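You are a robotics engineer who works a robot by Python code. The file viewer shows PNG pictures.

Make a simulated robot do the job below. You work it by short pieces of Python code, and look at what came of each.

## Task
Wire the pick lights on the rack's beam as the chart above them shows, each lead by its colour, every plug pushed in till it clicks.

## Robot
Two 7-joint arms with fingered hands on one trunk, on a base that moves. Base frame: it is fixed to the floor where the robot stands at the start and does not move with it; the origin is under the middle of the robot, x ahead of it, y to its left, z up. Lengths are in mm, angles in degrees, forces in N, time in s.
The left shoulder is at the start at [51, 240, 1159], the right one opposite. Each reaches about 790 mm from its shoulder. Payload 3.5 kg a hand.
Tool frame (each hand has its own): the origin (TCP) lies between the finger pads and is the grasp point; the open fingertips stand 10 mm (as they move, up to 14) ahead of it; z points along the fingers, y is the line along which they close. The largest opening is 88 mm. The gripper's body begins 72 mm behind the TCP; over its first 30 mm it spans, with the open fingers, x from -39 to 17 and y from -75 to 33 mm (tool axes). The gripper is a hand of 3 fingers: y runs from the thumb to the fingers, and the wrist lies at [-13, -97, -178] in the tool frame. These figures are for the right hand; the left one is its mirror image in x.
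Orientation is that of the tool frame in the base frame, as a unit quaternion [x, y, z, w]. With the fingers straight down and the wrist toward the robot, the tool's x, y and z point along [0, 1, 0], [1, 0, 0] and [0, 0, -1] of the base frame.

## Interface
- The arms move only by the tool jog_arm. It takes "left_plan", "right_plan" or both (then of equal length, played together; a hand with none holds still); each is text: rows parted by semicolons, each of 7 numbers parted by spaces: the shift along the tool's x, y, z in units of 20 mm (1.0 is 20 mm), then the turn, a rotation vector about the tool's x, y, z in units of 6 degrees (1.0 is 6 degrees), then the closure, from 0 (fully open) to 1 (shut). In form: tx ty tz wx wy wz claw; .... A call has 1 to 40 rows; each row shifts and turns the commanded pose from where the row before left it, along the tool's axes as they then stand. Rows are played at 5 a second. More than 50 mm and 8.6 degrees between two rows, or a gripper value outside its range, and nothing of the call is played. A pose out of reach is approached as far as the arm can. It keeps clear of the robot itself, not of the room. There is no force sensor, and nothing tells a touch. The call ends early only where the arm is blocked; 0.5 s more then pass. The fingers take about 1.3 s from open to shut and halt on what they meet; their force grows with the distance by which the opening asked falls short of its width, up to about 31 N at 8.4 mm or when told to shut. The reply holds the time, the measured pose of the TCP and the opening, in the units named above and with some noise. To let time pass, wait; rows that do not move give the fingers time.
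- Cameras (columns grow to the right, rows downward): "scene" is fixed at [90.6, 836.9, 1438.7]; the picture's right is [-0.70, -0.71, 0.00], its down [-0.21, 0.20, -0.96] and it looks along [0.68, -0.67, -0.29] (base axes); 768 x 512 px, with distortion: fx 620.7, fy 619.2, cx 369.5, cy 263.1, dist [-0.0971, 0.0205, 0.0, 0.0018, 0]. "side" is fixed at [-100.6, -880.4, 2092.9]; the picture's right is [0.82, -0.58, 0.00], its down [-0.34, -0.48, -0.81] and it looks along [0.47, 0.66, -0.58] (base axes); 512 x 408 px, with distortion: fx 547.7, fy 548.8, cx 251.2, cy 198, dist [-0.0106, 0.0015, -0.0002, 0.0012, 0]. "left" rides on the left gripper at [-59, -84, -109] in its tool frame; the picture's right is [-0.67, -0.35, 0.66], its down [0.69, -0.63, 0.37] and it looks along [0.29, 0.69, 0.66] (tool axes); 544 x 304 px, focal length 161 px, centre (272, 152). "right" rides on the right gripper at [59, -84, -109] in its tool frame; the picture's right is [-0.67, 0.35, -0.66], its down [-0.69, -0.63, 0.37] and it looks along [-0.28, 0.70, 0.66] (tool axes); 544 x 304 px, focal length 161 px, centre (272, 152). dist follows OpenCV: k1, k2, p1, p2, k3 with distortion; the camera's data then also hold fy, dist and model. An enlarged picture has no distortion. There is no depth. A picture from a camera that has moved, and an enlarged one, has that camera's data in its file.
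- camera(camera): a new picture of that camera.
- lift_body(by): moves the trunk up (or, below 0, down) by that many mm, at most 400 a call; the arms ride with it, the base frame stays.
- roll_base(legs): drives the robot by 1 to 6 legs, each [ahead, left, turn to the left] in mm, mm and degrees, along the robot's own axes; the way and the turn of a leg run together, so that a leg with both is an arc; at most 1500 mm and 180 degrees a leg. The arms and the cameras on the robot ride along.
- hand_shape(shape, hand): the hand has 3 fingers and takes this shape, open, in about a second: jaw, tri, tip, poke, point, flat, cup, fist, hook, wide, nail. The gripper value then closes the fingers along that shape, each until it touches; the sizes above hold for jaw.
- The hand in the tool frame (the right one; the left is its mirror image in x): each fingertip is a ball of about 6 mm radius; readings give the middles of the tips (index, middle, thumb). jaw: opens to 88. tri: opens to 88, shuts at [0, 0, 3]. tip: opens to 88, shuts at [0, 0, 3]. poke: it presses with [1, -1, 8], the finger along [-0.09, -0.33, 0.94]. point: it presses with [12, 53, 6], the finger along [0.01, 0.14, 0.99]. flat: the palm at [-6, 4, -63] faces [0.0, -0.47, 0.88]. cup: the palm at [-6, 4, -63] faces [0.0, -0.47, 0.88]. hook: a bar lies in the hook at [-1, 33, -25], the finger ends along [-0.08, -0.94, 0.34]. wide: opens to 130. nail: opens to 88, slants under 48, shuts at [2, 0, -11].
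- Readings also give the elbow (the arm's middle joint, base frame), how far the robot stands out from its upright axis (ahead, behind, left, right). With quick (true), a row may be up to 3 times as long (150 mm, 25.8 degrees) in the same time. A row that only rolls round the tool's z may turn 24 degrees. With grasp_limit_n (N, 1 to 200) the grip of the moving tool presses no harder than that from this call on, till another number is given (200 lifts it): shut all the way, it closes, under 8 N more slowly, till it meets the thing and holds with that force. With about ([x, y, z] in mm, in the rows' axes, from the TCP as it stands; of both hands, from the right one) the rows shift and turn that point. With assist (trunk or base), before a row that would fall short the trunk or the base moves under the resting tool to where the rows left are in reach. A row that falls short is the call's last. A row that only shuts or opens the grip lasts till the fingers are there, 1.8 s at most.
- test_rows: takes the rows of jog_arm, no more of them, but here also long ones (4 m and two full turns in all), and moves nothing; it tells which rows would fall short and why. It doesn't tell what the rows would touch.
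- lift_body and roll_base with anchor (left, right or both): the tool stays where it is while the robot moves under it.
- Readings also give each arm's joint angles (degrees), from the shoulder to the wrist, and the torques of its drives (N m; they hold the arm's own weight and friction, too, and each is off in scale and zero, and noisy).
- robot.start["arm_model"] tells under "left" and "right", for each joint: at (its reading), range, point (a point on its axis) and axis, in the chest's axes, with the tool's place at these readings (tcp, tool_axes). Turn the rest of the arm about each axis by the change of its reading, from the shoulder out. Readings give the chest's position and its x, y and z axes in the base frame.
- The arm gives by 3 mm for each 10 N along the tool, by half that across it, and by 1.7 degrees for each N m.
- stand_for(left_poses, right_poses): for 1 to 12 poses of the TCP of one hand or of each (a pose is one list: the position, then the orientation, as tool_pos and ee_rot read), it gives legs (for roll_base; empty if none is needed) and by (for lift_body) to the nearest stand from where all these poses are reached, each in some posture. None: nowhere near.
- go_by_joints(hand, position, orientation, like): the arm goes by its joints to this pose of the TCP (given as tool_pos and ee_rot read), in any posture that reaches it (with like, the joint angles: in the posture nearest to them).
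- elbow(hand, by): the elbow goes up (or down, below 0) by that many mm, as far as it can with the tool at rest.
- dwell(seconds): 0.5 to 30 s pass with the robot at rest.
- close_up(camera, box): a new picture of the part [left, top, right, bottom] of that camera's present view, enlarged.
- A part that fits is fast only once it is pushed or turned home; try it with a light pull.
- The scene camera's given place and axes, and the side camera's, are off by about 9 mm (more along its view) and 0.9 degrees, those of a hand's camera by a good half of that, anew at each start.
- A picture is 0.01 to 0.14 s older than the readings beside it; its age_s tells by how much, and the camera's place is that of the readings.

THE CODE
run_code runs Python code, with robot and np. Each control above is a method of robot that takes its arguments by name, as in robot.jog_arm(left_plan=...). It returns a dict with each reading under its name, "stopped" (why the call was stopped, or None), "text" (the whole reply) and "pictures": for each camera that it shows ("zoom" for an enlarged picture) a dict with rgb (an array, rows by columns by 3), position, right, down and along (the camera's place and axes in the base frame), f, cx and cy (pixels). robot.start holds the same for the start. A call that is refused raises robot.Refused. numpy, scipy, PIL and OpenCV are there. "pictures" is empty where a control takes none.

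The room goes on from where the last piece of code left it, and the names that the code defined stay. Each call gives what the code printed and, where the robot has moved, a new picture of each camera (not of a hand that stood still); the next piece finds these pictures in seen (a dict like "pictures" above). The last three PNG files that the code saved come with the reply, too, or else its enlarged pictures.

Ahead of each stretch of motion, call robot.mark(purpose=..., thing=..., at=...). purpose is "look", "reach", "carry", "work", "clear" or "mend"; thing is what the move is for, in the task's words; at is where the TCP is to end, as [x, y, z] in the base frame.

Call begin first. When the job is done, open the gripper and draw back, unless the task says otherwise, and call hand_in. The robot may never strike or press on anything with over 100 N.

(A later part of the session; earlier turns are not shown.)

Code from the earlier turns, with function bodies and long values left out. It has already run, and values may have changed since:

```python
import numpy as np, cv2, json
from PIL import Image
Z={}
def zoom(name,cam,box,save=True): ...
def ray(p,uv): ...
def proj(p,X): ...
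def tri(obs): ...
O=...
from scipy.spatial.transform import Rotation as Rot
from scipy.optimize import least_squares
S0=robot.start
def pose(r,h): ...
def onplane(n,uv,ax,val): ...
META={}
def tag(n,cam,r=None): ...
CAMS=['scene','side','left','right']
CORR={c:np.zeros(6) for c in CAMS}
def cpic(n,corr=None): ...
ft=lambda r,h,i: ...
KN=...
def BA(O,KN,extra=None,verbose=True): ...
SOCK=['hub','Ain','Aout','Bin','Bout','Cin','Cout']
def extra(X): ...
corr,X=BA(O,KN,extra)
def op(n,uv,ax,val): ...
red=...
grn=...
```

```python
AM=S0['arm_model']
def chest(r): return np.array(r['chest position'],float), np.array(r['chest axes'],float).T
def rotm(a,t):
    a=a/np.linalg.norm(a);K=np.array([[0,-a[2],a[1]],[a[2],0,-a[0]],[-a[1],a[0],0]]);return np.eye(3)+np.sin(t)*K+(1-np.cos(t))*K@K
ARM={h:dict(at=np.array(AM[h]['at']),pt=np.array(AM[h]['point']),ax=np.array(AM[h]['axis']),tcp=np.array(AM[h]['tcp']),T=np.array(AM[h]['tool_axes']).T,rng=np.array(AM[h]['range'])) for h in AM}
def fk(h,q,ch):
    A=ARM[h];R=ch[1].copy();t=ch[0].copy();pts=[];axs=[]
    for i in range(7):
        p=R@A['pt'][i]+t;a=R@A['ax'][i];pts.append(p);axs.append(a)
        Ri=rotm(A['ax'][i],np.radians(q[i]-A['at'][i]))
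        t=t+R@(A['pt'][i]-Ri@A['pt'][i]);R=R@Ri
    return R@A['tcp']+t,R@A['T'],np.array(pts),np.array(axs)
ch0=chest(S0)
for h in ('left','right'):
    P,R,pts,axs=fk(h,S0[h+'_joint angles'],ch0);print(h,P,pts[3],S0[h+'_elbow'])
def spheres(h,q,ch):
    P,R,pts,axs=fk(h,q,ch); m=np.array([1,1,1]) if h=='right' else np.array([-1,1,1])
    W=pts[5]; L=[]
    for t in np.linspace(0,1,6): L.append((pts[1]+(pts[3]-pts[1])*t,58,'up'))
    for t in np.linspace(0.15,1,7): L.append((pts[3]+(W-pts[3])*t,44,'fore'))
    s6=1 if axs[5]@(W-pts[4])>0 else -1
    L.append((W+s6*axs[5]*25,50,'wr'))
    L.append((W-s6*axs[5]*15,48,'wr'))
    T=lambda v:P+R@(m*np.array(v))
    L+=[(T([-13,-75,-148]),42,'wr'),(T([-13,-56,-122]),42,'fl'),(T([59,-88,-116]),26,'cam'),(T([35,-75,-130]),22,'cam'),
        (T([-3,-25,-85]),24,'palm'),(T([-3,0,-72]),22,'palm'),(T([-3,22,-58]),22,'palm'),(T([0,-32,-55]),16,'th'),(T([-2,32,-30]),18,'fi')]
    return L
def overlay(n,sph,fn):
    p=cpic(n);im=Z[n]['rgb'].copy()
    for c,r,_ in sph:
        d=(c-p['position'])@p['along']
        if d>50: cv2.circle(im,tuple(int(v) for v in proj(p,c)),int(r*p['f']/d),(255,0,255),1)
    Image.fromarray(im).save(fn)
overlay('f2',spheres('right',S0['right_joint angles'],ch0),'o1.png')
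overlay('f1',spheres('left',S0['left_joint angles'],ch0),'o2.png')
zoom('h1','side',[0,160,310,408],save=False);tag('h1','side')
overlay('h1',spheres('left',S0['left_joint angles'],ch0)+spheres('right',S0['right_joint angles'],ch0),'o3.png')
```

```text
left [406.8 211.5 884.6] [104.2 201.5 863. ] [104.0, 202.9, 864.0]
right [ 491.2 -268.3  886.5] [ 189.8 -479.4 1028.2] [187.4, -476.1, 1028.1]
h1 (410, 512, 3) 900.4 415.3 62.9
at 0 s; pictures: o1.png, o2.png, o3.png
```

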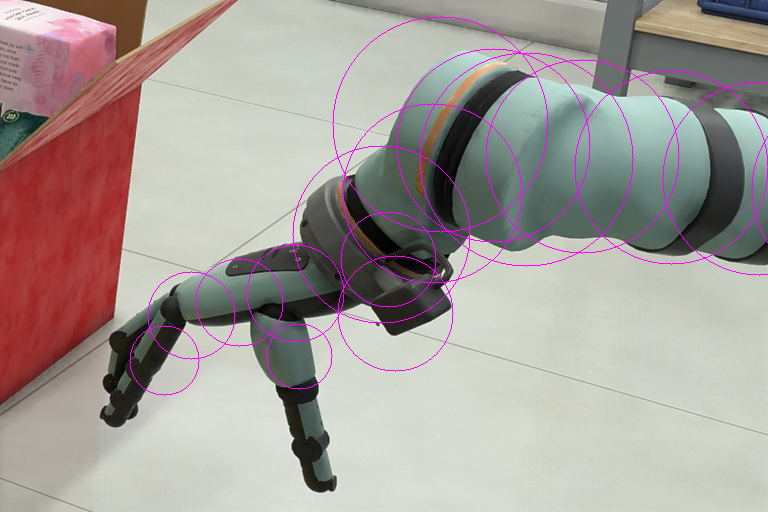

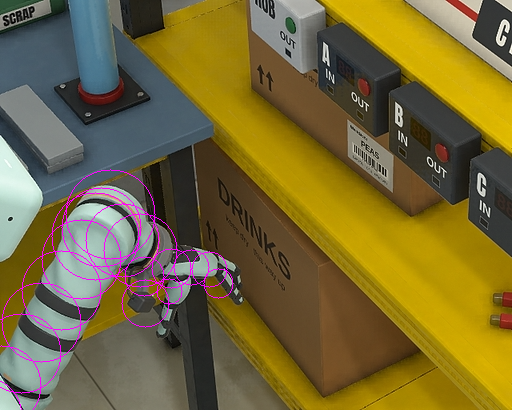

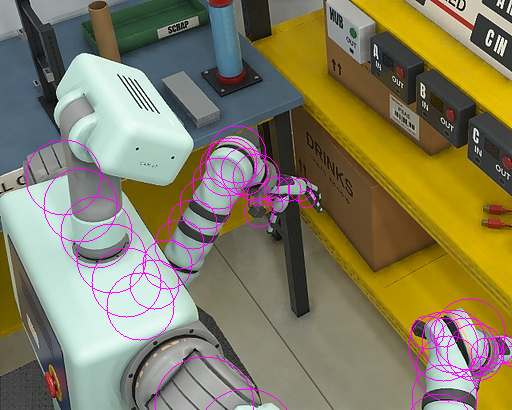

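```python
print('bench leg',op('h1',(299,317),2,0))
for z in (700,750,800): print(z,op('h1',(303,100),2,z))
def spheres(h,q,ch):
    P,R,pts,axs=fk(h,q,ch); m=np.array([1,1,1]) if h=='right' else np.array([-1,1,1])
    W=pts[5]
    C=[pts[1]+(pts[3]-pts[1])*t for t in np.linspace(0,1,6)]+[pts[3]+(W-pts[3])*t for t in np.linspace(0.15,0.85,6)]+[W]
    r=[55]*6+[42]*6+[52]
    H=np.array([[-13,-75,-148],[-13,-56,-122],[59,-88,-116],[35,-75,-130],[-3,-25,-85],[-3,0,-72],[-3,22,-58],[0,-32,-55]])*m
    return np.vstack([C,P+H@R.T]),np.array(r+[42,42,26,22,24,22,22,16])
BOX={'shelf':([694,-200,699],[1150,900,749]),'upper':([694,-200,1088],[1150,900,1139]),'lights':([645,-103,1048],[694,476,1139]),
 'post':([688,-205,0],[756,-163,2000]),'post2':([1090,-205,0],[1150,-163,2000]),'brace':([750,-205,950],[1100,-170,995]),
 'carton':([775,326,749],[1146,720,972]),'bench':([-600,640,0],[670,1400,790]),'top':([694,-200,1430],[1150,900,1530]),'chart':([730,0,1139],[900,480,1400])}
BL=np.array([b[0] for b in BOX.values()],float);BH=np.array([b[1] for b in BOX.values()],float);BN=list(BOX)
def clear(h,q,ch,det=False):
    C,r=spheres(h,q,ch)
    D=np.maximum(BL[None]-C[:,None],C[:,None]-BH[None])
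    d=np.linalg.norm(np.maximum(D,0),axis=2)+np.minimum(D.max(2),0)-r[:,None]
    if det:
        i,j=np.unravel_index(d.argmin(),d.shape);return round(float(d.min())),int(i),BN[j]
    return d.min()
def ik(h,P,R,ch,q0,it=60,lam=2.0):
    q=np.array(q0,float);rng=ARM[h]['rng']
    for _ in range(it):
        p,r,pts,axs=fk(h,q,ch)
        e=np.concatenate([P-p,200*Rot.from_matrix(R@r.T).as_rotvec()])
        if np.linalg.norm(e)<0.2: return q,True
        J=np.vstack([np.cross(axs,p-pts).T,200*axs.T])
        dq=np.degrees(J.T@np.linalg.solve(J@J.T+lam**2*np.eye(6)*25,e))
        s=np.abs(dq).max()
        if s>15:dq*=15/s
        q=np.clip(q+dq,rng[:,0]+2,rng[:,1]-2)
    return q,False
def chest_at(x,y,hd,dz=0):
    Rz=Rot.from_euler('z',hd,degrees=True).as_matrix()
    return np.array([x,y,0])+Rz@np.array([9,-1,1162.4+dz]),Rz@ch0[1]
def graspR(a,th,sgn):
    a=np.array(a,float);a/=np.linalg.norm(a);t=np.radians(th)
    z=a*np.sin(t)+np.array([0,0,-1])*np.cos(t);y=sgn*np.cross([0,0,1],a);return np.stack([np.cross(y,z),y,z],1)
rs=np.random.RandomState(0)
def sols(h,P,R,ch,n=12):
    out=[];rng=ARM[h]['rng']
    for i in range(n):
        q0=rs.uniform(rng[:,0]*0.7,rng[:,1]*0.7);q0[0]=rs.uniform(0,80);q0[1]=rs.uniform(0,70);q0[2]=rs.uniform(-60,60);q0[3]=rs.uniform(40,120)
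        q,ok=ik(h,P,R,ch,q0)
        if ok: out.append((clear(h,q,ch,True),q))
    out.sort(key=lambda t:-t[0][0]);return out
import time;t0=time.time()
PLUG={}
for k in ['G1','G2','R1','R2','B1','B2']:
    a=X[k+'tip']-X[k+'neck'];a[2]=0;a/=np.linalg.norm(a);c=X[k+'tip']-a*29;c[2]=759;PLUG[k]=(c,a);print(k,c,np.degrees(np.arctan2(a[1],a[0])))
for k in ['G1','R2','B2']:
  for h in ('left','right'):
    for sgn in (1,-1):
        c,a=PLUG[k];R=graspR(a,32,sgn);best=[]
        for bx,by in [(250,0),(330,0),(330,150),(330,-150),(330,300)]:
            s=sols(h,c,R,chest_at(bx,by,0,-100),6)
            if s:best.append(((bx,by),s[0][0],np.round(s[0][1]).astype(int).tolist()))
        print(k,h,sgn,'wrist',c+R@np.array([-13 if h=='right' else 13,-97,-178]),'tip in tool',np.round(R.T@a,2).tolist())
        for b in best:print('    ',b)
print(time.time()-t0)
```

```text
bench leg [602.4 661.6   0. ]
700 [706.3 722.7 700. ]
750 [677.2 665.2 750. ]
800 [648.1 607.6 800. ]
G1 [803.    6.1 759. ] -175.70484023327552
G2 [804.5 -33.8 759. ] -175.91111775099824
R1 [814.9 101.3 759. ] 134.8595721371007
R2 [786.5  72.8 759. ] 134.49890190748516
B1 [924.1 112.2 759. ] 135.11967636483797
B2 [895.7  84.  759. ] 135.81388432073038
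G1 left 1 wrist [900.8 110.7 903.1] tip in tool [-0.85, -0.0, 0.53]
     ((330, 0), (36, 19, 'shelf'), [59, 13, -27, 55, 121, -116, -1])
     ((330, -150), (36, 19, 'shelf'), [59, 40, -48, 62, -104, 109, 95])
G1 left -1 wrist [893.3 -84.4 916.8] tip in tool [0.85, 0.0, 0.53]
     ((330, -150), (-43, 4, 'lights'), [89, 24, -97, 55, -144, 149, -110])
G1 right 1 wrist [878.8 109.  916.8] tip in tool [-0.85, -0.0, 0.53]
     ((330, 150), (-49, 4, 'lights'), [96, 20, -110, 58, -125, 134, -103])
     ((330, 300), (39, 19, 'shelf'), [52, -11, 29, 71, -1, -162, 118])
G1 right -1 wrist [915.3 -82.8 903.1] tip in tool [0.85, 0.0, 0.53]
     ((330, 0), (-51, 7, 'post'), [74, 18, -61, 44, 146, -102, -20])
     ((330, 150), (-45, 6, 'post'), [63, 35, -50, 56, 149, -117, -17])
     ((330, 300), (21, 5, 'lights'), [64, 47, -57, 45, -110, 129, 58])
R2 left 1 wrist [929.5  65.7 903.1] tip in tool [-0.85, -0.0, 0.53]
     ((330, 0), (15, 4, 'lights'), [75, 8, -47, 28, 159, -162, -16])
     ((330, -150), (2, 4, 'lights'), [73, 35, -70, 49, -132, 149, 25])
R2 left -1 wrist [775.7 -54.6 916.8] tip in tool [0.85, 0.0, 0.53]
     ((250, 0), (39, 19, 'shelf'), [66, -8, -25, 44, 47, -158, 130])
     ((330, 0), (-54, 5, 'lights'), [100, 13, -108, 75, -139, 126, -110])
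     ((330, -150), (39, 19, 'shelf'), [33, -9, -6, 95, 4, -150, 86])
R2 right 1 wrist [914.1  81.4 916.8] tip in tool [-0.85, -0.0, 0.53]
     ((330, 150), (-12, 4, 'lights'), [81, 19, -77, 45, -138, 156, -78])
     ((330, 300), (15, 4, 'lights'), [85, -16, 97, 59, -31, -162, 163])
R2 right -1 wrist [791.2 -70.3 903.1] tip in tool [0.85, 0.0, 0.53]
     ((250, 0), (36, 19, 'shelf'), [55, -21, 26, 63, 51, -105, 7])
     ((330, 0), (-10, 8, 'post'), [38, 1, -19, 88, -162, 95, 155])
     ((330, 150), (36, 19, 'shelf'), [38, -21, 32, 97, 82, -151, 26])
     ((330, -150), (-23, 9, 'post'), [50, -21, -14, 61, 53, -81, 25])
     ((330, 300), (36, 19, 'shelf'), [27, 34, 0, 91, 114, -109, 17])
B2 left 1 wrist [1038.8   80.1  903.1] tip in tool [-0.85, -0.0, 0.53]
B2 left -1 wrist [887.8 -43.7 916.8] tip in tool [0.85, 0.0, 0.53]
     ((330, 0), (32, 4, 'lights'), [76, -16, 12, 25, -8, -128, 104])
     ((330, -150), (39, 19, 'shelf'), [54, -9, 13, 62, -15, -125, 76])
B2 right 1 wrist [1023.    95.4  916.8] tip in tool [-0.85, -0.0, 0.53]
B2 right -1 wrist [903.6 -59.  903.1] tip in tool [0.85, 0.0, 0.53]
     ((330, 0), (-40, 6, 'post'), [63, 3, -21, 46, 86, -78, 10])
     ((330, 150), (36, 19, 'shelf'), [70, -17, 68, 61, 38, -125, -9])
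     ((330, 300), (36, 19, 'shelf'), [51, 34, -14, 54, 116, -100, -1])
10.7477126121521
at 0 s; pictures: none, as the robot has not moved
```

```python
def boxedges(x0,x1,w,h):
    V=np.array([[x,sy*w/2,sz*h/2] for x in(x0,x1) for sy in(-1,1) for sz in(-1,1)])
    E=[(i,j) for i in range(8) for j in range(i) if bin(i^j).count('1')==1]
    return [(V[i],V[j]) for i,j in E]
# plug frame: origin at the body's front face, x to the nose, y narrow, z wide
def draw(n,segs,fn=None,sc=2,crop=None,im=None,col=(255,255,255)):
    p=cpic(n)
    if im is None: im=cv2.resize(Z[n]['rgb'],None,fx=sc,fy=sc,interpolation=cv2.INTER_CUBIC)
    for a,b in segs:
        A=(proj(p,a)+.5)*sc-.5;B=(proj(p,b)+.5)*sc-.5
        cv2.line(im,tuple(int(v*16) for v in A),tuple(int(v*16) for v in B),col,1,cv2.LINE_AA,4)
    if fn:
        o=im if crop is None else im[crop[1]*sc:crop[3]*sc,crop[0]*sc:crop[2]*sc]
        Image.fromarray(o).save(fn)
    return im
big=cv2.resize(Z['a2']['rgb'][40:280,390:710],None,fx=4,fy=4,interpolation=cv2.INTER_CUBIC);Image.fromarray(big).save('p1.png')
big=cv2.resize(Z['a2']['rgb'][240:440,100:400],None,fx=4,fy=4,interpolation=cv2.INTER_CUBIC);Image.fromarray(big).save('p2.png')
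for nm,n,cs in [('hub','b1',[(232,323),(299,293),(300,349),(233,379)]),('Ain','b1',[(686,120),(744,95),(744,147),(687,173)]),('Aout','b2',[(405,343),(457,319),(457,369),(405,393)])]:
    Q=np.array([op(n,c,0,651) for c in cs]);print(nm,'inner',Q[:,1:].T)
Q=np.array([op('b1',c,0,651) for c in [(229,321),(301,289),(303,351),(231,385)]]);print('outer',Q[:,1:].T)
```

```text
hub inner [[ 389.6  376.4  376.5  389.8]
 [1070.2 1070.3 1060.9 1060.9]]
Ain inner [[ 294.   280.7  280.7  293.9]
 [1070.6 1070.5 1061.1 1061. ]]
Aout inner [[ 230.1  217.   216.9  230. ]
 [1070.4 1070.6 1061.2 1061.1]]
outer [[ 390.1  376.   376.   390.2]
 [1070.8 1070.8 1060.3 1060.1]]
at 0 s; pictures: p1.png, p2.png
```

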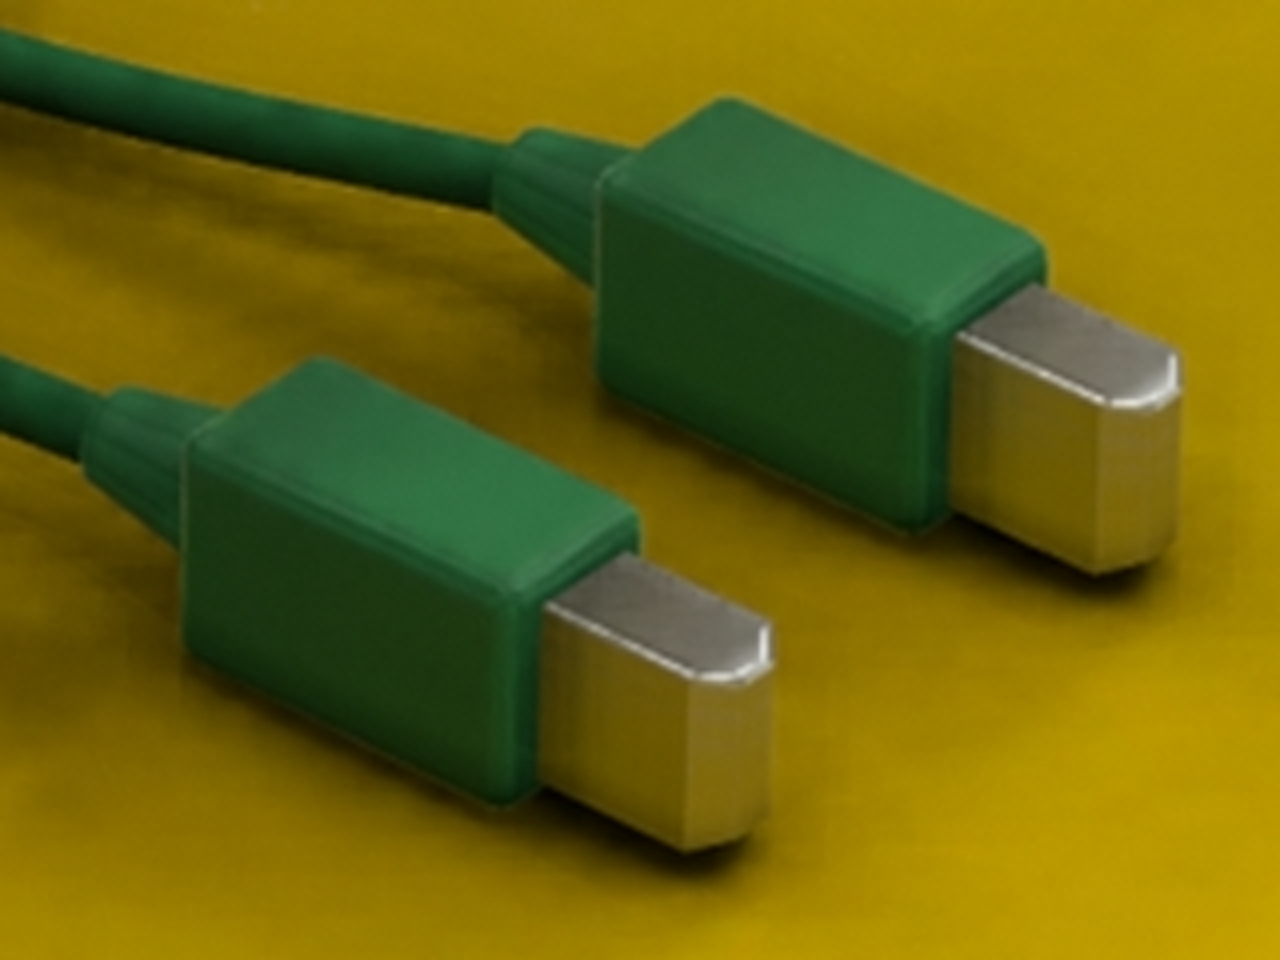

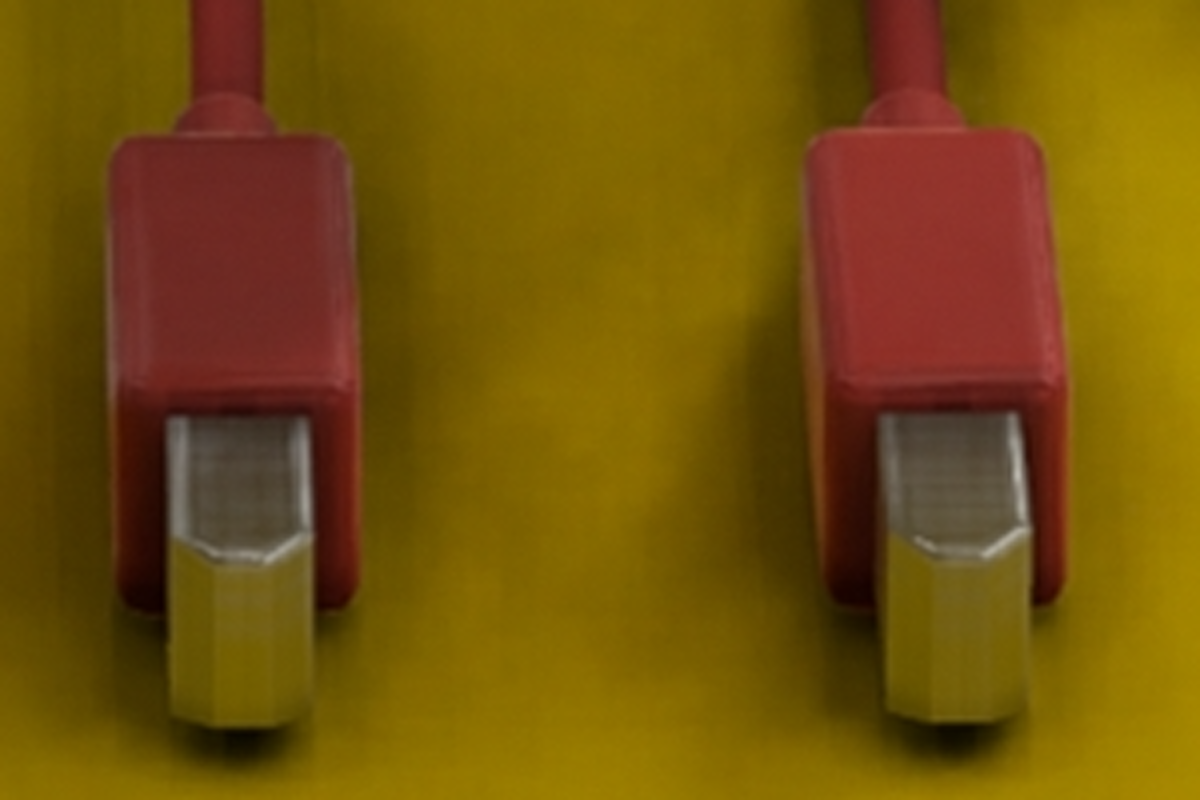

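```python
def u4(p,off): return ((p[0]+.5)/4-.5+off[0],(p[1]+.5)/4-.5+off[1])
# params: L,w,h,l,wm,hm,cx(chamfer length),wn
def pt(name,D):
    L,w,h,l,wm,hm,c,wn=D; k,sy,sz=name
    return {'br':(-L,sy*w/2,sz*h/2),'bf':(0,sy*w/2,sz*h/2),'mr':(0,sy*wm/2,sz*hm/2),'mf':(l-c,sy*wm/2,sz*hm/2),'n':(l,sy*wn/2,sz*hm/2)}[k]
# green: the near side (toward +y base) is plug -y
obsG1=[(('mr',-1,1),(543,600)),(('mf',-1,1),(690,680)),(('mf',-1,-1),(685,852)),(('mr',-1,-1),(538,783)),(('mr',1,1),(625,553)),(('mf',1,1),(770,622)),(('n',-1,1),(742,683)),(('n',1,1),(773,663)),(('n',-1,-1),(738,848)),
       (('br',-1,1),(180,438)),(('br',-1,-1),(180,655)),(('bf',-1,-1),(506,815)),(('br',1,1),(318,350)),(('bf',1,1),(648,512))]
obsR1=[(('mr',-1,1),(167,416)),(('mr',1,1),(311,414)),(('mf',-1,1),(169,537)),(('mf',1,1),(314,533)),(('n',-1,1),(213,563)),(('n',1,1),(275,562)),(('n',-1,-1),(215,728)),(('n',1,-1),(277,728)),
       (('br',-1,1),(109,130)),(('br',1,1),(350,128)),(('bf',-1,-1),(114,618)),(('bf',1,-1),(360,613)),(('bf',-1,1),(110,385)),(('bf',1,1),(360,382))]
def res(x):
    D=x[:8];r=[]
    for o,off,p in((obsG1,(390,40),x[8:12]),(obsR1,(100,240),x[12:16])):
        R=Rot.from_euler('ZY',[p[2],p[3]],degrees=True).as_matrix()
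        for nm,uv in o: r+=list(proj(cpic('a2'),np.array([p[0],p[1],749+D[2]/2])+R@np.array(pt(nm,D)))-u4(uv,off))
    return r
s=least_squares(res,[26,14,17,15,8,12,2,4,790,5,184,0,805,111,135,0]);print(np.round(s.x,2).tolist(),np.abs(s.fun).max())
```

```text
[25.28, 13.71, 14.88, 13.47, 8.03, 11.32, 2.23, 3.37, 787.44, 1.36, 181.96, 0.16, 805.89, 110.6, 135.64, 0.44] 2.181666370952371
at 0 s; pictures: none, as the robot has not moved
```

```python
for z in (150,250,350): print(z,op('s_left',(447,275),2,z),op('s_left',(490,258),2,z),op('s_left',(540,238),2,z))
def insR(alpha,thumb,side='right'):
    # plug along +x base; hand comes from that side
    a=np.radians(alpha);z=np.array([np.cos(a),np.sin(a)*(1 if side=='right' else -1),0]);y=np.array([0,0,-1. if thumb=='up' else 1.])
    return np.stack([np.cross(y,z),y,z],1)
def Q(R): return Rot.from_matrix(R).as_quat().tolist()
tasks={'R1':(PLUG['R1'][0],graspR(PLUG['R1'][1],42,-1)),'B2':(PLUG['B2'][0],graspR(PLUG['B2'][1],42,-1)),'G1':(PLUG['G1'][0],graspR(PLUG['G1'][1],35,1)),
 'Aout':(np.array([638,223,1066.]),insR(48,'up')),'Aout0':(np.array([590,223,1066.]),insR(48,'up')),'Cin':(np.array([638,-13,1066.]),insR(48,'up')),'hub':(np.array([638,383,1066.]),insR(55,'down')),'Bin':(np.array([638,137,1066.]),insR(48,'down'))}
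for k in ('R1','B2','G1'):
    r=robot.stand_for(right_poses=[list(tasks[k][0])+Q(tasks[k][1])]);print(k,r['text'])
for bx,by,hd,dz in [(260,220,0,-150),(300,220,0,-150),(300,280,0,-150),(280,260,-10,-150),(300,160,0,-150)]:
    print(bx,by,hd,dz)
    for k,(P,R) in tasks.items():
        s=sols('right',P,R,chest_at(bx,by,hd,dz),8)
        print('   ',k,[(t[0],np.round(t[1]).astype(int).tolist()) for t in s[:2]])
```

```text
150 [234.3 196.6 150. ] [228.6  74.7 150. ] [223.2 -45.8 150. ]
250 [244.5 191.3 250. ] [239.4  83.8 250. ] [234.7 -22.5 250. ]
350 [254.6 186.  350. ] [250.2  92.9 350. ] [246.2   0.8 350. ]
R1 legs: [[225.0, 150.0, 0.0]]
by: -200.0
B2 legs: [[300.0, 150.0, 0.0]]
by: -200.0
G1 legs: [[375.0, 225.0, 0.0]]
by: -100.0
260 220 0 -150
    R1 [((29, 19, 'shelf'), [52, 13, 11, 62, -160, 121, 121]), ((29, 19, 'shelf'), [57, 1, 33, 63, 91, -139, 26])]
    B2 []
    G1 [((37, 19, 'shelf'), [87, -9, 78, 28, 18, 144, -170]), ((37, 19, 'shelf'), [87, -9, 81, 28, -52, -142, 123])]
    Aout [((18, 15, 'lights'), [137, 70, -92, 142, 88, -49, -94]), ((17, 15, 'lights'), [93, 55, -42, 140, -134, 94, 34])]
    Aout0 []
    Cin [((26, 19, 'lights'), [84, 127, -56, 139, -53, 46, -30]), ((26, 19, 'lights'), [65, 132, -41, 138, -38, 40, -41])]
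    hub [((16, 19, 'lights'), [52, 10, -50, 122, -38, -37, 86]), ((16, 19, 'lights'), [59, 15, -55, 122, 117, 45, -105])]
    Bin []
300 220 0 -150
    R1 [((-1, 8, 'post'), [49, 41, -30, 77, 125, -84, 17]), ((-5, 8, 'post'), [50, 43, -34, 78, 127, -81, 15])]
    B2 [((29, 19, 'shelf'), [65, 28, -23, 38, 125, -99, 3]), ((29, 19, 'shelf'), [64, 25, -12, 38, -128, 104, 120])]
    G1 [((37, 19, 'shelf'), [75, -21, 59, 56, -36, -150, 113]), ((-20, 5, 'lights'), [93, 30, -99, 56, -153, 155, -131])]
    Aout []
    Aout0 []
    Cin [((26, 19, 'lights'), [17, 76, 42, 141, 141, -96, -137])]
    hub [((16, 19, 'lights'), [45, 3, -51, 127, -32, -37, 70]), ((16, 19, 'lights'), [43, 2, -50, 127, -30, -35, 67])]
    Bin []
300 280 0 -150
    R1 [((29, 19, 'shelf'), [45, 14, 19, 74, 114, -139, 35]), ((29, 19, 'shelf'), [43, 23, 6, 74, -149, 123, 123])]
    B2 [((29, 19, 'shelf'), [82, 12, 98, 30, 21, -130, -10]), ((29, 19, 'shelf'), [66, 22, 17, 29, 99, -120, 4])]
    G1 [((37, 19, 'shelf'), [88, -21, 92, 61, 21, 117, -170]), ((37, 19, 'shelf'), [66, -12, 41, 60, -12, -162, 117])]
    Aout []
    Aout0 []
    Cin [((26, 19, 'lights'), [-13, 79, 62, 133, -85, 89, -32]), ((26, 19, 'lights'), [-31, 83, 73, 132, 148, -78, -170])]
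    hub [((16, 19, 'lights'), [47, 18, -50, 137, -30, -42, 81]), ((16, 19, 'lights'), [13, -21, -35, 136, 46, -38, -26])]
    Bin []
280 260 -10 -150
    R1 [((29, 19, 'shelf'), [85, 38, -94, 51, -37, 70, 120]), ((29, 19, 'shelf'), [67, 32, -47, 51, 139, -87, 2])]
    B2 []
    G1 []
    Aout [((17, 15, 'lights'), [84, 42, -30, 139, -139, 105, 17]), ((17, 15, 'lights'), [117, 67, -69, 140, -115, 57, 44])]
    Aout0 []
    Cin [((26, 19, 'lights'), [26, 145, -16, 129, 6, 43, -89]), ((26, 19, 'lights'), [22, 95, 18, 129, 141, -68, -170])]
    hub [((16, 19, 'lights'), [53, 9, -53, 123, 127, 32, -109]), ((16, 19, 'lights'), [23, -21, -39, 122, 48, -29, -26])]
    Bin []
300 160 0 -150
    R1 [((29, 19, 'shelf'), [57, -17, 45, 78, 83, -152, 33]), ((8, 8, 'post'), [46, 23, -15, 78, 109, -98, 27])]
    B2 [((29, 19, 'shelf'), [75, -3, 66, 41, 49, -125, 2]), ((29, 19, 'shelf'), [64, 12, 7, 40, 97, -109, 10])]
    G1 [((-15, 5, 'lights'), [96, 20, -102, 47, -150, 157, -132])]
    Aout [((-6, 7, 'lights'), [83, 13, -28, 138, 162, 161, -14]), ((-9, 7, 'lights'), [84, 14, -28, 138, 123, -157, -53])]
    Aout0 []
    Cin []
    hub [((16, 19, 'lights'), [46, -8, -52, 115, -40, -33, 71]), ((16, 19, 'lights'), [31, -19, -47, 115, -18, -20, 29])]
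    Bin []
at 0 s; pictures: scene, side
```

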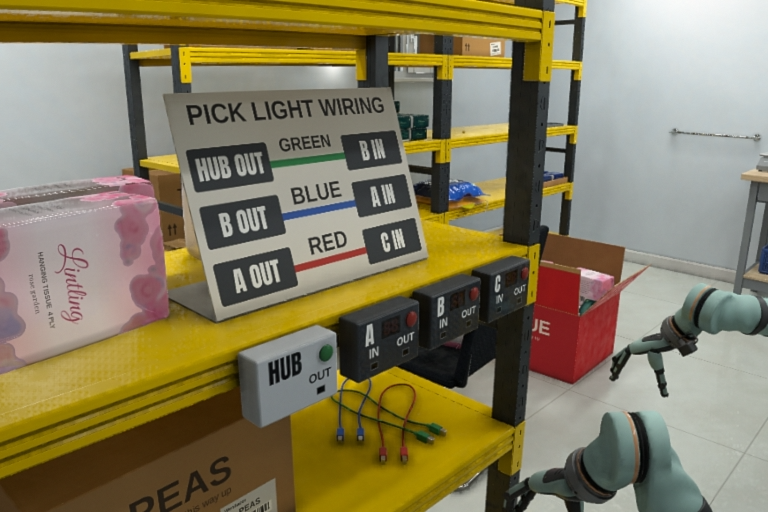

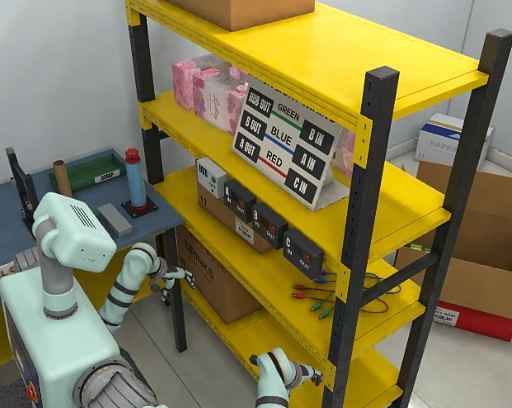

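```python
from scipy.spatial.transform import Slerp
from scipy.interpolate import PchipInterpolator
ST={'r':S0}
def upd(r):
    if r.get('right_tool_pos') is not None: ST['r']=r
    return r
def cur(h='right'): return pose(ST['r'],h)
def path(wps,vmax=40,wmax=7.5,n=None,ease=True):
    # wps: list of (P,R), the first is the start; smooth, eased
    Ps=np.array([w[0] for w in wps],float);Rs=Rot.from_matrix(np.array([w[1] for w in wps]))
    seg=[max(np.linalg.norm(Ps[i+1]-Ps[i])/vmax,np.degrees((Rs[i].inv()*Rs[i+1]).magnitude())/wmax,1e-3) for i in range(len(wps)-1)]
    s=np.concatenate([[0],np.cumsum(seg)]);T=s[-1]
    fp=PchipInterpolator(s,Ps) if len(wps)>2 else (lambda u:Ps[0]+np.outer(np.asarray(u)/T,Ps[1]-Ps[0]))
    sl=Slerp(s,Rs);N=n or max(1,int(np.ceil(T+(1.5 if ease and T>1 else 0))))
    while True:
        v=np.ones(N)
        if ease and N>=3: v[0]=v[-1]=0.5
        if ease and N>=8: v[0]=v[-1]=0.35;v[1]=v[-2]=0.75
        u=np.clip(np.cumsum(v)/v.sum()*T,0,T)
        out=[(Ps[0],wps[0][1])]+list(zip(fp(u),sl(u).as_matrix()))
        ok=all(np.linalg.norm(b[0]-a[0])<49 and np.degrees(Rot.from_matrix(a[1].T@b[1]).magnitude())<8.4 for a,b in zip(out,out[1:]))
        if ok: return out
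        N+=1
def rows(pp,claw):
    cl=np.broadcast_to(claw,len(pp)-1);L=[]
    for (a,b),c in zip(zip(pp,pp[1:]),cl):
        t=a[1].T@(b[0]-a[0])/20;w=np.degrees(Rot.from_matrix(a[1].T@b[1]).as_rotvec())/6
        L.append(' '.join('%.4f'%v for v in [*t,*w,c]))
    return '; '.join(L)
def simpath(h,pp,r=None,ch=None,q=None,verbose=True):
    r=r or ST['r'];q=np.array(r[h+'_joint angles']) if q is None else q;ch=ch or chest(r);worst=(1e9,);
    for i,(P,R) in enumerate(pp):
        q,ok=ik(h,P,R,ch,q);c=clear(h,q,ch,True)
        if c[0]<worst[0]:worst=c+(i,)
        if not ok and verbose: print('  ik fails at',i,np.round(q))
    if verbose: print(h,len(pp)-1,'rows; end q',np.round(q).tolist(),'elbow',fk(h,q,ch)[2][3],'worst',worst)
    return q
def show(r,h='right'):
    upd(r);P,R=pose(r,h)
    print('t',r['time'],'stopped',r['stopped'],'|',h,P,'open',r[h+'_opening'],'q',r[h+'_joint angles'],'elbow',r[h+'_elbow'],'clear',clear(h,np.array(r[h+'_joint angles']),chest(r),True))
Rg=graspR(PLUG['R1'][1],42,-1)
ppR=path([cur('right'),(np.array([335,-125,985.]),Rg)])
ppL=path([cur('left'),(np.array([200,270,660.]),cur('left')[1])],n=len(ppR)-1)
ppR=path([cur('right'),(np.array([335,-125,985.]),Rg)],n=len(ppL)-1)
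q=simpath('right',ppR);simpath('left',ppL)
print(robot.test_rows(left_plan=rows(ppL,0),right_plan=rows(ppR,0))['text'])
for hd in (0,):
  for bx,by in [(270,220),(280,200),(280,240)]:
    ch=chest_at(bx,by,hd,-150)
    p0=(np.array([335+bx,-125+by,835.]),Rg)
    pp=path([p0,(PLUG['R1'][0]+[0,0,50],Rg),(PLUG['R1'][0],Rg)]);q2=simpath('right',pp,ch=ch,q=q)
```

```text
right 10 rows; end q [28.0, 62.0, -20.0, 129.0, 121.0, -73.0, 41.0] elbow [ 171.5 -489.8 1030.8] worst (164, 19, 'post', 0)
left 10 rows; end q [-40.0, 15.0, -9.0, 122.0, 17.0, -43.0, 18.0] elbow [-163.3  296.7  943.9] worst (217, 19, 'lights', 0)
every row is in reach
left fingertips at the last pose, as now bent (base frame): [[248.0, 267.0, 659.0], [249.0, 281.0, 658.0], [149.0, 272.0, 660.0]]
right fingertips at the last pose, as now bent (base frame): [[366.0, -86.0, 989.0], [373.0, -92.0, 979.0], [299.0, -159.0, 987.0]]
right 10 rows; end q [54.0, 37.0, -30.0, 67.0, 126.0, -88.0, 13.0] elbow [ 563.9 -146.8  867.3] worst (1, 8, 'post', 5)
right 10 rows; end q [53.0, 36.0, -31.0, 71.0, 123.0, -85.0, 16.0] elbow [ 570.9 -165.   861.3] worst (-11, 8, 'post', 5)
right 10 rows; end q [51.0, 40.0, -29.0, 70.0, 128.0, -88.0, 13.0] elbow [ 562.8 -143.   865.5] worst (5, 8, 'post', 5)
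at 0 s; pictures: scene, side
```

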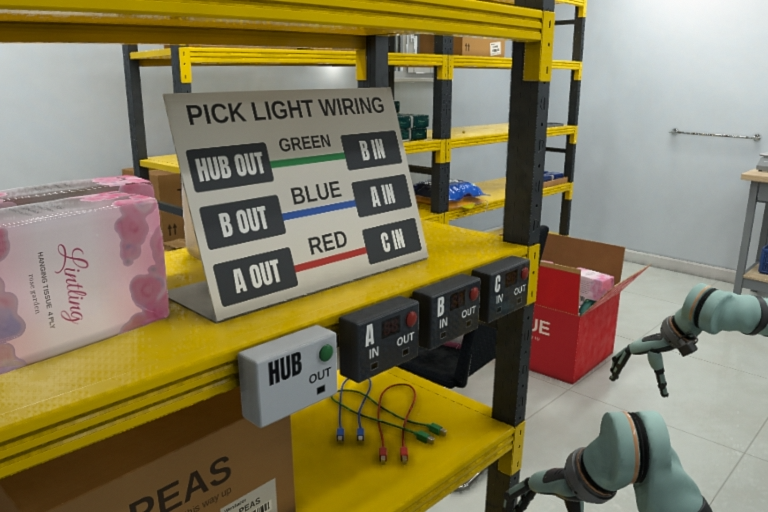

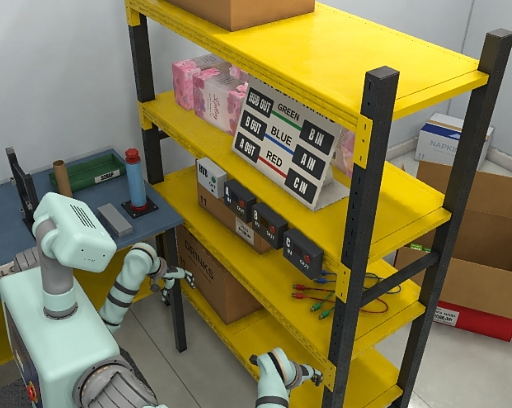

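```python
def margin(h,q): 
    r=ARM[h]['rng'];return np.minimum(q-r[:,0],r[:,1]-q).min()
def clear2(h,q,ch):
    C,r=spheres(h,q,ch);C=C[:16];r=r[:16]
    D=np.maximum(BL[None]-C[:,None],C[:,None]-BH[None])
    return (np.linalg.norm(np.maximum(D,0),axis=2)+np.minimum(D.max(2),0)-r[:,None]).min()
def run(h,pp,ch,q):
    w=1e9;m=1e9
    for P,R in pp:
        q,ok=ik(h,P,R,ch,q,it=25)
        if not ok:return -999,0,q
        w=min(w,clear2(h,q,ch));m=min(m,margin(h,q))
    return w,m,q
out=[]
for dz in (-80,-150):
 for bx,by in [(280,200),(280,240),(280,280),(310,240),(310,280)]:
    ch=chest_at(bx,by,0,dz)
    p0=(np.array([630,135,815.]),Rg)
    pp=path([p0,(PLUG['R1'][0]+[0,0,45],Rg),(PLUG['R1'][0],Rg)])
    for q2 in (0,15,30,45):
        q,ok=ik('right',*p0,ch,[20,q2,20-q2*0.7,120,120,-110,40])
        if ok:
            w,m,qe=run('right',pp,ch,q);out.append((dz,bx,by,round(w),round(m),np.round(q).astype(int).tolist(),np.round(qe).astype(int).tolist()))
for o in out:
    if o[3]>20:print(o)
```

```text
(-80, 280, 200, 50, 25, [17, 8, -3, 119, 106, -125, 49], [46, 7, 13, 61, 93, -115, 13])
(-80, 280, 200, 50, 25, [18, 14, -7, 119, 105, -116, 47], [46, 11, 5, 61, 98, -110, 13])
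(-80, 280, 200, 42, 25, [18, 20, -11, 119, 104, -107, 45], [45, 15, -2, 61, 102, -104, 12])
(-80, 280, 200, 32, 25, [20, 26, -15, 119, 103, -99, 43], [46, 19, -8, 61, 106, -99, 11])
(-80, 280, 240, 50, 26, [16, 13, 2, 118, 113, -126, 48], [46, 11, 15, 60, 97, -119, 13])
(-80, 280, 240, 50, 26, [16, 19, -2, 118, 111, -117, 45], [45, 15, 7, 60, 102, -113, 12])
(-80, 280, 240, 50, 26, [16, 25, -6, 118, 110, -109, 42], [45, 19, 0, 60, 106, -108, 11])
(-80, 280, 240, 44, 25, [17, 30, -10, 119, 110, -100, 40], [45, 23, -7, 60, 110, -103, 9])
(-80, 280, 280, 50, 27, [15, 18, 6, 117, 119, -127, 46], [46, 15, 16, 57, 101, -122, 11])
(-80, 280, 280, 50, 27, [15, 23, 2, 117, 118, -119, 42], [45, 19, 9, 57, 106, -117, 10])
(-80, 280, 280, 50, 27, [14, 29, -1, 117, 117, -110, 39], [45, 23, 2, 57, 110, -111, 9])
(-80, 280, 280, 50, 27, [15, 35, -5, 117, 116, -102, 36], [45, 26, -5, 57, 114, -106, 7])
(-80, 310, 240, 50, 19, [11, 13, 1, 125, 113, -127, 50], [39, 10, 14, 71, 101, -123, 19])
(-80, 310, 240, 50, 19, [11, 19, -2, 125, 111, -117, 46], [39, 15, 6, 71, 104, -116, 18])
(-80, 310, 240, 46, 19, [12, 25, -6, 125, 110, -108, 43], [38, 20, -1, 71, 108, -109, 16])
(-80, 310, 240, 35, 19, [13, 31, -10, 125, 109, -100, 41], [39, 24, -7, 71, 111, -103, 14])
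(-80, 310, 280, 50, 21, [10, 18, 6, 123, 120, -127, 47], [39, 14, 16, 69, 105, -126, 18])
(-80, 310, 280, 50, 21, [10, 23, 3, 123, 118, -119, 44], [39, 19, 8, 69, 109, -119, 16])
(-80, 310, 280, 50, 21, [9, 29, -1, 123, 116, -110, 40], [38, 23, 1, 68, 112, -112, 14])
(-80, 310, 280, 46, 21, [10, 35, -5, 123, 115, -101, 37], [38, 28, -6, 69, 115, -106, 12])
(-150, 280, 200, 49, 20, [26, 17, -5, 124, 114, -123, 64], [48, 11, 8, 71, 103, -121, 28])
(-150, 280, 200, 40, 20, [26, 22, -8, 124, 112, -115, 61], [48, 16, 1, 71, 106, -114, 27])
(-150, 280, 200, 30, 19, [27, 28, -11, 125, 111, -107, 58], [48, 20, -5, 71, 109, -108, 25])
(-150, 280, 240, 50, 20, [24, 22, 0, 124, 121, -123, 61], [47, 16, 10, 69, 108, -124, 28])
(-150, 280, 240, 50, 20, [24, 27, -3, 124, 119, -115, 58], [47, 20, 3, 69, 111, -118, 26])
(-150, 280, 240, 40, 20, [24, 32, -6, 124, 118, -108, 54], [47, 24, -3, 69, 114, -112, 24])
(-150, 280, 240, 31, 20, [25, 38, -9, 124, 117, -100, 51], [47, 28, -9, 69, 117, -106, 22])
(-150, 280, 280, 50, 21, [22, 27, 5, 123, 127, -124, 58], [47, 20, 11, 67, 113, -127, 27])
(-150, 280, 280, 50, 21, [21, 31, 2, 123, 125, -117, 54], [47, 24, 5, 67, 115, -121, 24])
(-150, 280, 280, 50, 21, [21, 36, -1, 123, 124, -109, 51], [47, 28, -1, 67, 118, -115, 22])
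(-150, 280, 280, 43, 21, [22, 42, -4, 123, 123, -101, 47], [47, 32, -8, 67, 121, -109, 19])
(-150, 310, 240, 39, 13, [20, 23, 0, 131, 121, -123, 63], [42, 16, 9, 80, 111, -126, 34])
(-150, 310, 240, 42, 13, [20, 28, -3, 131, 119, -115, 60], [41, 21, 3, 80, 113, -119, 31])
(-150, 310, 240, 32, 13, [20, 33, -5, 131, 117, -107, 57], [41, 25, -3, 80, 115, -112, 28])
(-150, 310, 240, 21, 13, [21, 39, -9, 131, 116, -99, 53], [42, 30, -9, 80, 117, -105, 26])
(-150, 310, 280, 42, 15, [17, 27, 6, 129, 128, -123, 60], [41, 20, 10, 77, 117, -129, 33])
(-150, 310, 280, 46, 15, [17, 32, 3, 129, 126, -116, 56], [41, 24, 5, 77, 118, -122, 29])
(-150, 310, 280, 43, 15, [17, 37, 1, 129, 124, -108, 52], [41, 29, -1, 77, 120, -115, 26])
(-150, 310, 280, 33, 15, [17, 43, -3, 129, 123, -100, 48], [41, 34, -7, 77, 122, -108, 23])
at 0 s; pictures: none, as the robot has not moved
```

```python
robot.mark(purpose='reach',thing='red lead',at=[630,135,815])
ppL=path([cur('left'),(np.array([225,245,665.]),cur('left')[1])])
r=robot.jog_arm(left_plan=rows(ppL,0));show(r,'left')
r=robot.go_by_joints(hand='right',position=[340,-105,895],orientation=Q(Rg),like=[15,16,0,120,112,-121,47]);show(r)
r=robot.hand_shape(shape='tip',hand='right');show(r);print(r['right_fingertips'])
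r=robot.lift_body(by=-80);show(r);print(r['text'])
```

```text
t 2.9 stopped None | left [221.8 244.6 667.5] open 87.8 q [-33.6, 23.6, -18.6, 123.5, 5.9, -50.3, 40.2] elbow [-135.3, 339.9, 936.0] clear (277, 5, 'bench')
t 5.0 stopped None | right [ 338.9 -106.2  894.5] open 87.9 q [14.4, 21.6, -3.9, 120.8, 110.9, -113.3, 43.9] elbow [121.5, -343.8, 882.5] clear (263, 19, 'lights')
t 5.9 stopped None | right [ 338.8 -106.3  894.5] open 88.1 q [14.4, 21.6, -4.0, 120.8, 110.9, -113.3, 44.0] elbow [121.5, -343.8, 882.5] clear (263, 19, 'lights')
[[-0.3, 49.1, 2.0], [-8.0, -2.4, -35.7], [0.0, -49.6, 1.1]]
t 7.4 stopped None | right [ 338.2 -105.2  814.8] open 88.1 q [26.6, 61.2, -29.1, 129.2, 107.4, -61.1, 32.2] elbow [179.3, -483.7, 922.0] clear (281, 12, 'post')
time: 7.4
left_tool_pos: [223.1, 246.4, 587.2]
left_ee_rot: [0.708, 0.707, 0.001, 0.001]
left_opening: 87.8
left_shape: jaw
left_fingertips: [[-4.9, 49.6, 2.1], [8.8, 50.3, 3.3], [-0.5, -49.4, 0.8]]
left_joint angles: [-36.1, 15.5, -12.8, 126.3, 8.8, -45.3, 26.3]
left_joint torques: [-3.6, 1.9, 0.81, 3.57, -0.03, 0.28, 0.11]
left_elbow: [-139.2, 302.7, 866.0]
right_tool_pos: [338.2, -105.2, 814.8]
right_ee_rot: [0.356, 0.862, 0.137, -0.333]
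right_opening: 88.1
right_shape: tip
right_fingertips: [[-0.3, 49.1, 2.0], [-7.6, -3.5, -40.4], [0.0, -49.6, 1.1]]
right_joint angles: [26.6, 61.2, -29.1, 129.2, 107.4, -61.1, 32.2]
right_joint torques: [8.25, 5.24, 4.24, 1.61, 0.45, 0.39, -0.01]
right_elbow: [179.3, -483.7, 922.0]
trunk travel left (down, up): [-159.0, 295.0]
robot x, y, heading: [1.0, -1.6, -0.1]
stands out: [418.0, 233.0, 357.0, 561.0]
chest position: [39.9, -1.1, 1078.1]
chest axes: [[0.9737, 0.0, -0.2277], [0.0, 1.0, 0.0003], [0.2277, -0.0003, 0.9737]]
at 7 s; pictures: scene, right, left, side
```

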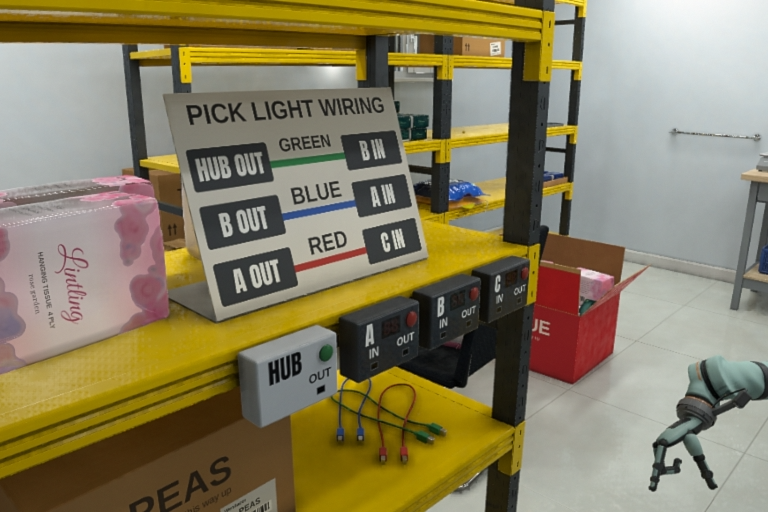

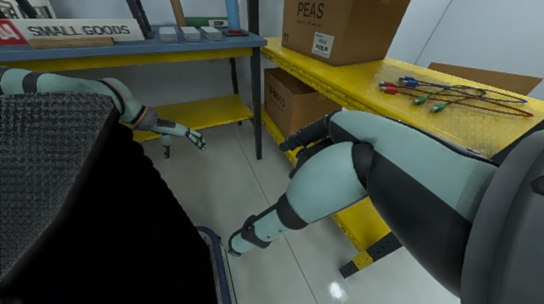

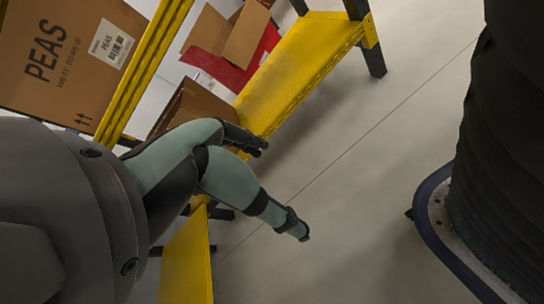

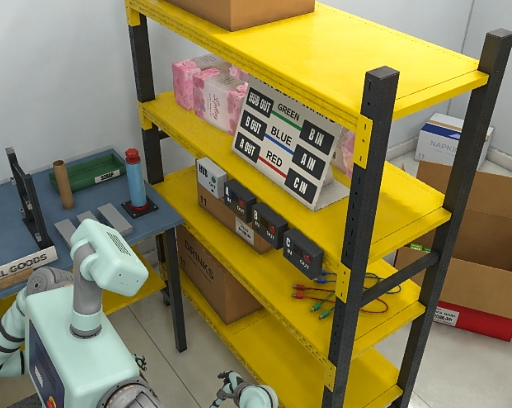

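```python
def snap(name,cam,box=None,save=True):
    r=robot.close_up(camera=cam,box=[int(round(v)) for v in box]) if box is not None else robot.camera(camera=cam)
    p=r['pictures']['zoom' if box is not None else cam];Z[name]=p
    META[name]={'cam':cam,'r':ST['r']}
    if save: Image.fromarray(p['rgb']).save(name+'.png')
    return p
SIZE={'scene':(768,512),'side':(512,408),'left':(544,304),'right':(544,304)}
def look(name,cam,Xc,mag=6,save=True):
    snap('_now',cam,save=False);u,v=proj(cpic('_now'),Xc);W,H=SIZE[cam];w,h=W/mag,H/mag
    u=np.clip(u,w/2,W-w/2);v=np.clip(v,h/2,H-h/2)
    return snap(name,cam,[u-w/2,v-h/2,u+w/2,v+h/2],save)
r0=robot.camera(camera='right');print([k for k in r0], r0['text'])
look('k1','right',[830,50,757],4.5)
robot.mark(purpose='reach',thing='red lead',at=[608,165,815])
r=robot.roll_base(legs=[[270,270,0]]);show(r);print(r['robot x, y, heading'],r['chest position'],r['stands out'])
look('k2','right',[830,50,757],3)
```

```text
['stopped', 'text', 'taken', 'pictures'] taken
t 10.3 stopped None | right [619.9 160.8 814.6] open 88.1 q [26.6, 60.9, -29.2, 128.9, 107.4, -61.2, 32.1] elbow [455.4, -218.7, 918.6] clear (56, 12, 'lights')
[276.9, 267.8, -0.3] [319.5, 267.0, 1078.3] [420.0, 233.0, 357.0, 560.0]
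at 10 s; pictures: scene, right, left, side, k1.png, k2.png
```

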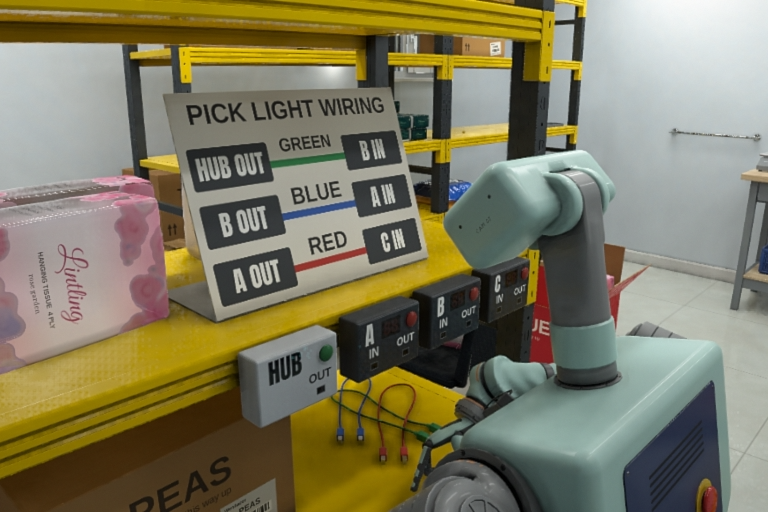

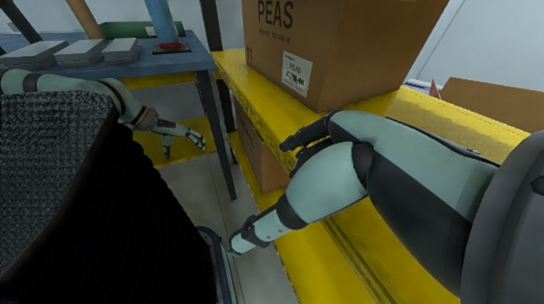

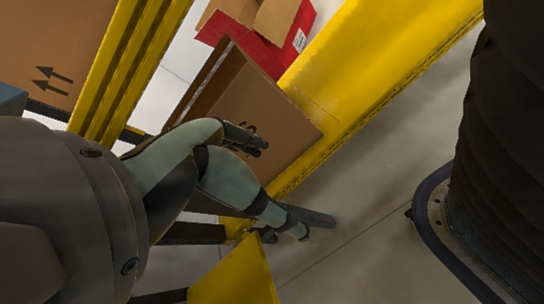

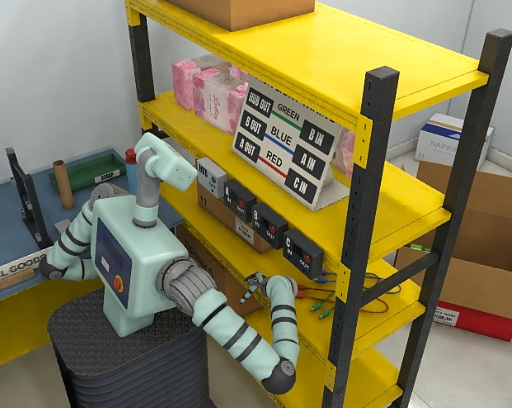

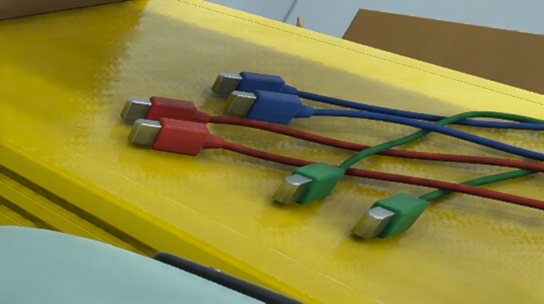

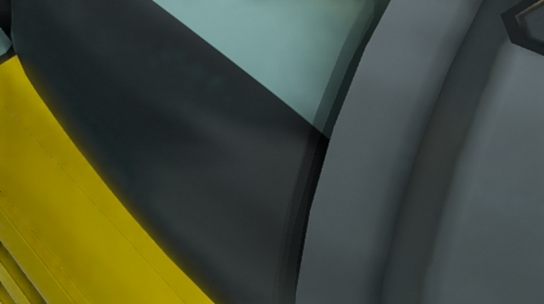

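```python
def swivel_range(h,P,R,ch,q):
    out=[]
    for sg in (1,-1):
        qq=q.copy()
        for i in range(14):
            p,r_,pts,axs=fk(h,qq,ch);J=np.vstack([np.cross(axs,p-pts).T,200*axs.T]);n=np.linalg.svd(J)[2][-1]
            if i==0: n*=np.sign(n[1])*sg
            else: n*=np.sign(n@n0)
            n0=n;qq,ok=ik(h,P,R,ch,qq+n*12)
            if not ok:break
            out.append((sg*(i+1),qq.copy()))
    out.append((0,q));out.sort(key=lambda t:t[0]);return out
c,a=PLUG['R1']
pp=path([cur(),(np.array([735,135,812.]),Rg),(c+[0,0,42],Rg)])
q=np.array(ST['r']['right_joint angles']);ch=chest(ST['r'])
for P,R in pp:
    q,ok=ik('right',P,R,ch,q);print(P,np.round(q),clear('right',q,ch,True),'worst swivel',min(round(clear2('right',s[1],ch)) for s in swivel_range('right',P,R,ch,q)[10:20]))
```

```text
[619.9 160.8 814.6] [ 27.  60. -29. 128. 108. -61.  31.] (59, 12, 'lights') worst swivel 51
[637.1 158.4 814.5] [ 29.  60. -30. 125. 110. -63.  30.] (58, 12, 'lights') worst swivel 44
[671.  151.9 814. ] [ 33.  58. -30. 117. 115. -65.  26.] (59, 12, 'lights') worst swivel 34
[704.2 143.8 813.1] [ 37.  56. -30. 110. 119. -69.  23.] (49, 9, 'post') worst swivel 29
[736.7 134.5 811.9] [ 41.  54. -31. 101. 123. -72.  19.] (34, 9, 'post') worst swivel 15
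[768.6 123.  808.9] [ 45.  52. -31.  92. 127. -76.  16.] (22, 8, 'post') worst swivel 2
[799.6 109.  803.9] [ 49.  50. -31.  82. 130. -80.  11.] (12, 8, 'post') worst swivel -4
[814.9 101.3 801. ] [ 51.  48. -32.  77. 132. -83.   9.] (10, 8, 'post') worst swivel -7
at 10 s; pictures: none, as the robot has not moved
```

```python
robot.mark(purpose='reach',thing='red lead',at=[815,101,757])
r=robot.elbow(hand='right',by=-90);show(r)
def claw(w): return float(np.clip(1-w/88,0,1))
pp=path([cur(),(np.array([735,135,812.]),Rg)])
simpath('right',pp)
r=robot.jog_arm(right_plan=rows(pp,claw(28)));show(r);print(r['right_fingertips'],r['chest position'])
```

```text
t 11.3 stopped None | right [618.3 160.3 814.6] open 88.1 q [17.3, 37.4, -10.3, 128.4, 108.9, -93.5, 41.6] elbow [416.6, -148.8, 829.7] clear (56, 12, 'lights')
right 5 rows; end q [34.0, 36.0, -10.0, 101.0, 116.0, -98.0, 31.0] elbow [ 502.6 -127.   849.7] worst (58, 12, 'lights', 0)
t 12.7 stopped None | right [736.6 134.4 812.6] open 25.3 q [34.3, 36.7, -10.6, 101.9, 116.6, -97.8, 31.7] elbow [505.4, -128.4, 851.8] clear (60, 9, 'post')
[[1.7, 11.4, 1.8], [-8.4, -3.0, -41.1], [0.2, -14.0, 0.7]] [319.9, 267.1, 1077.7]
at 13 s; pictures: scene, right, side
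```

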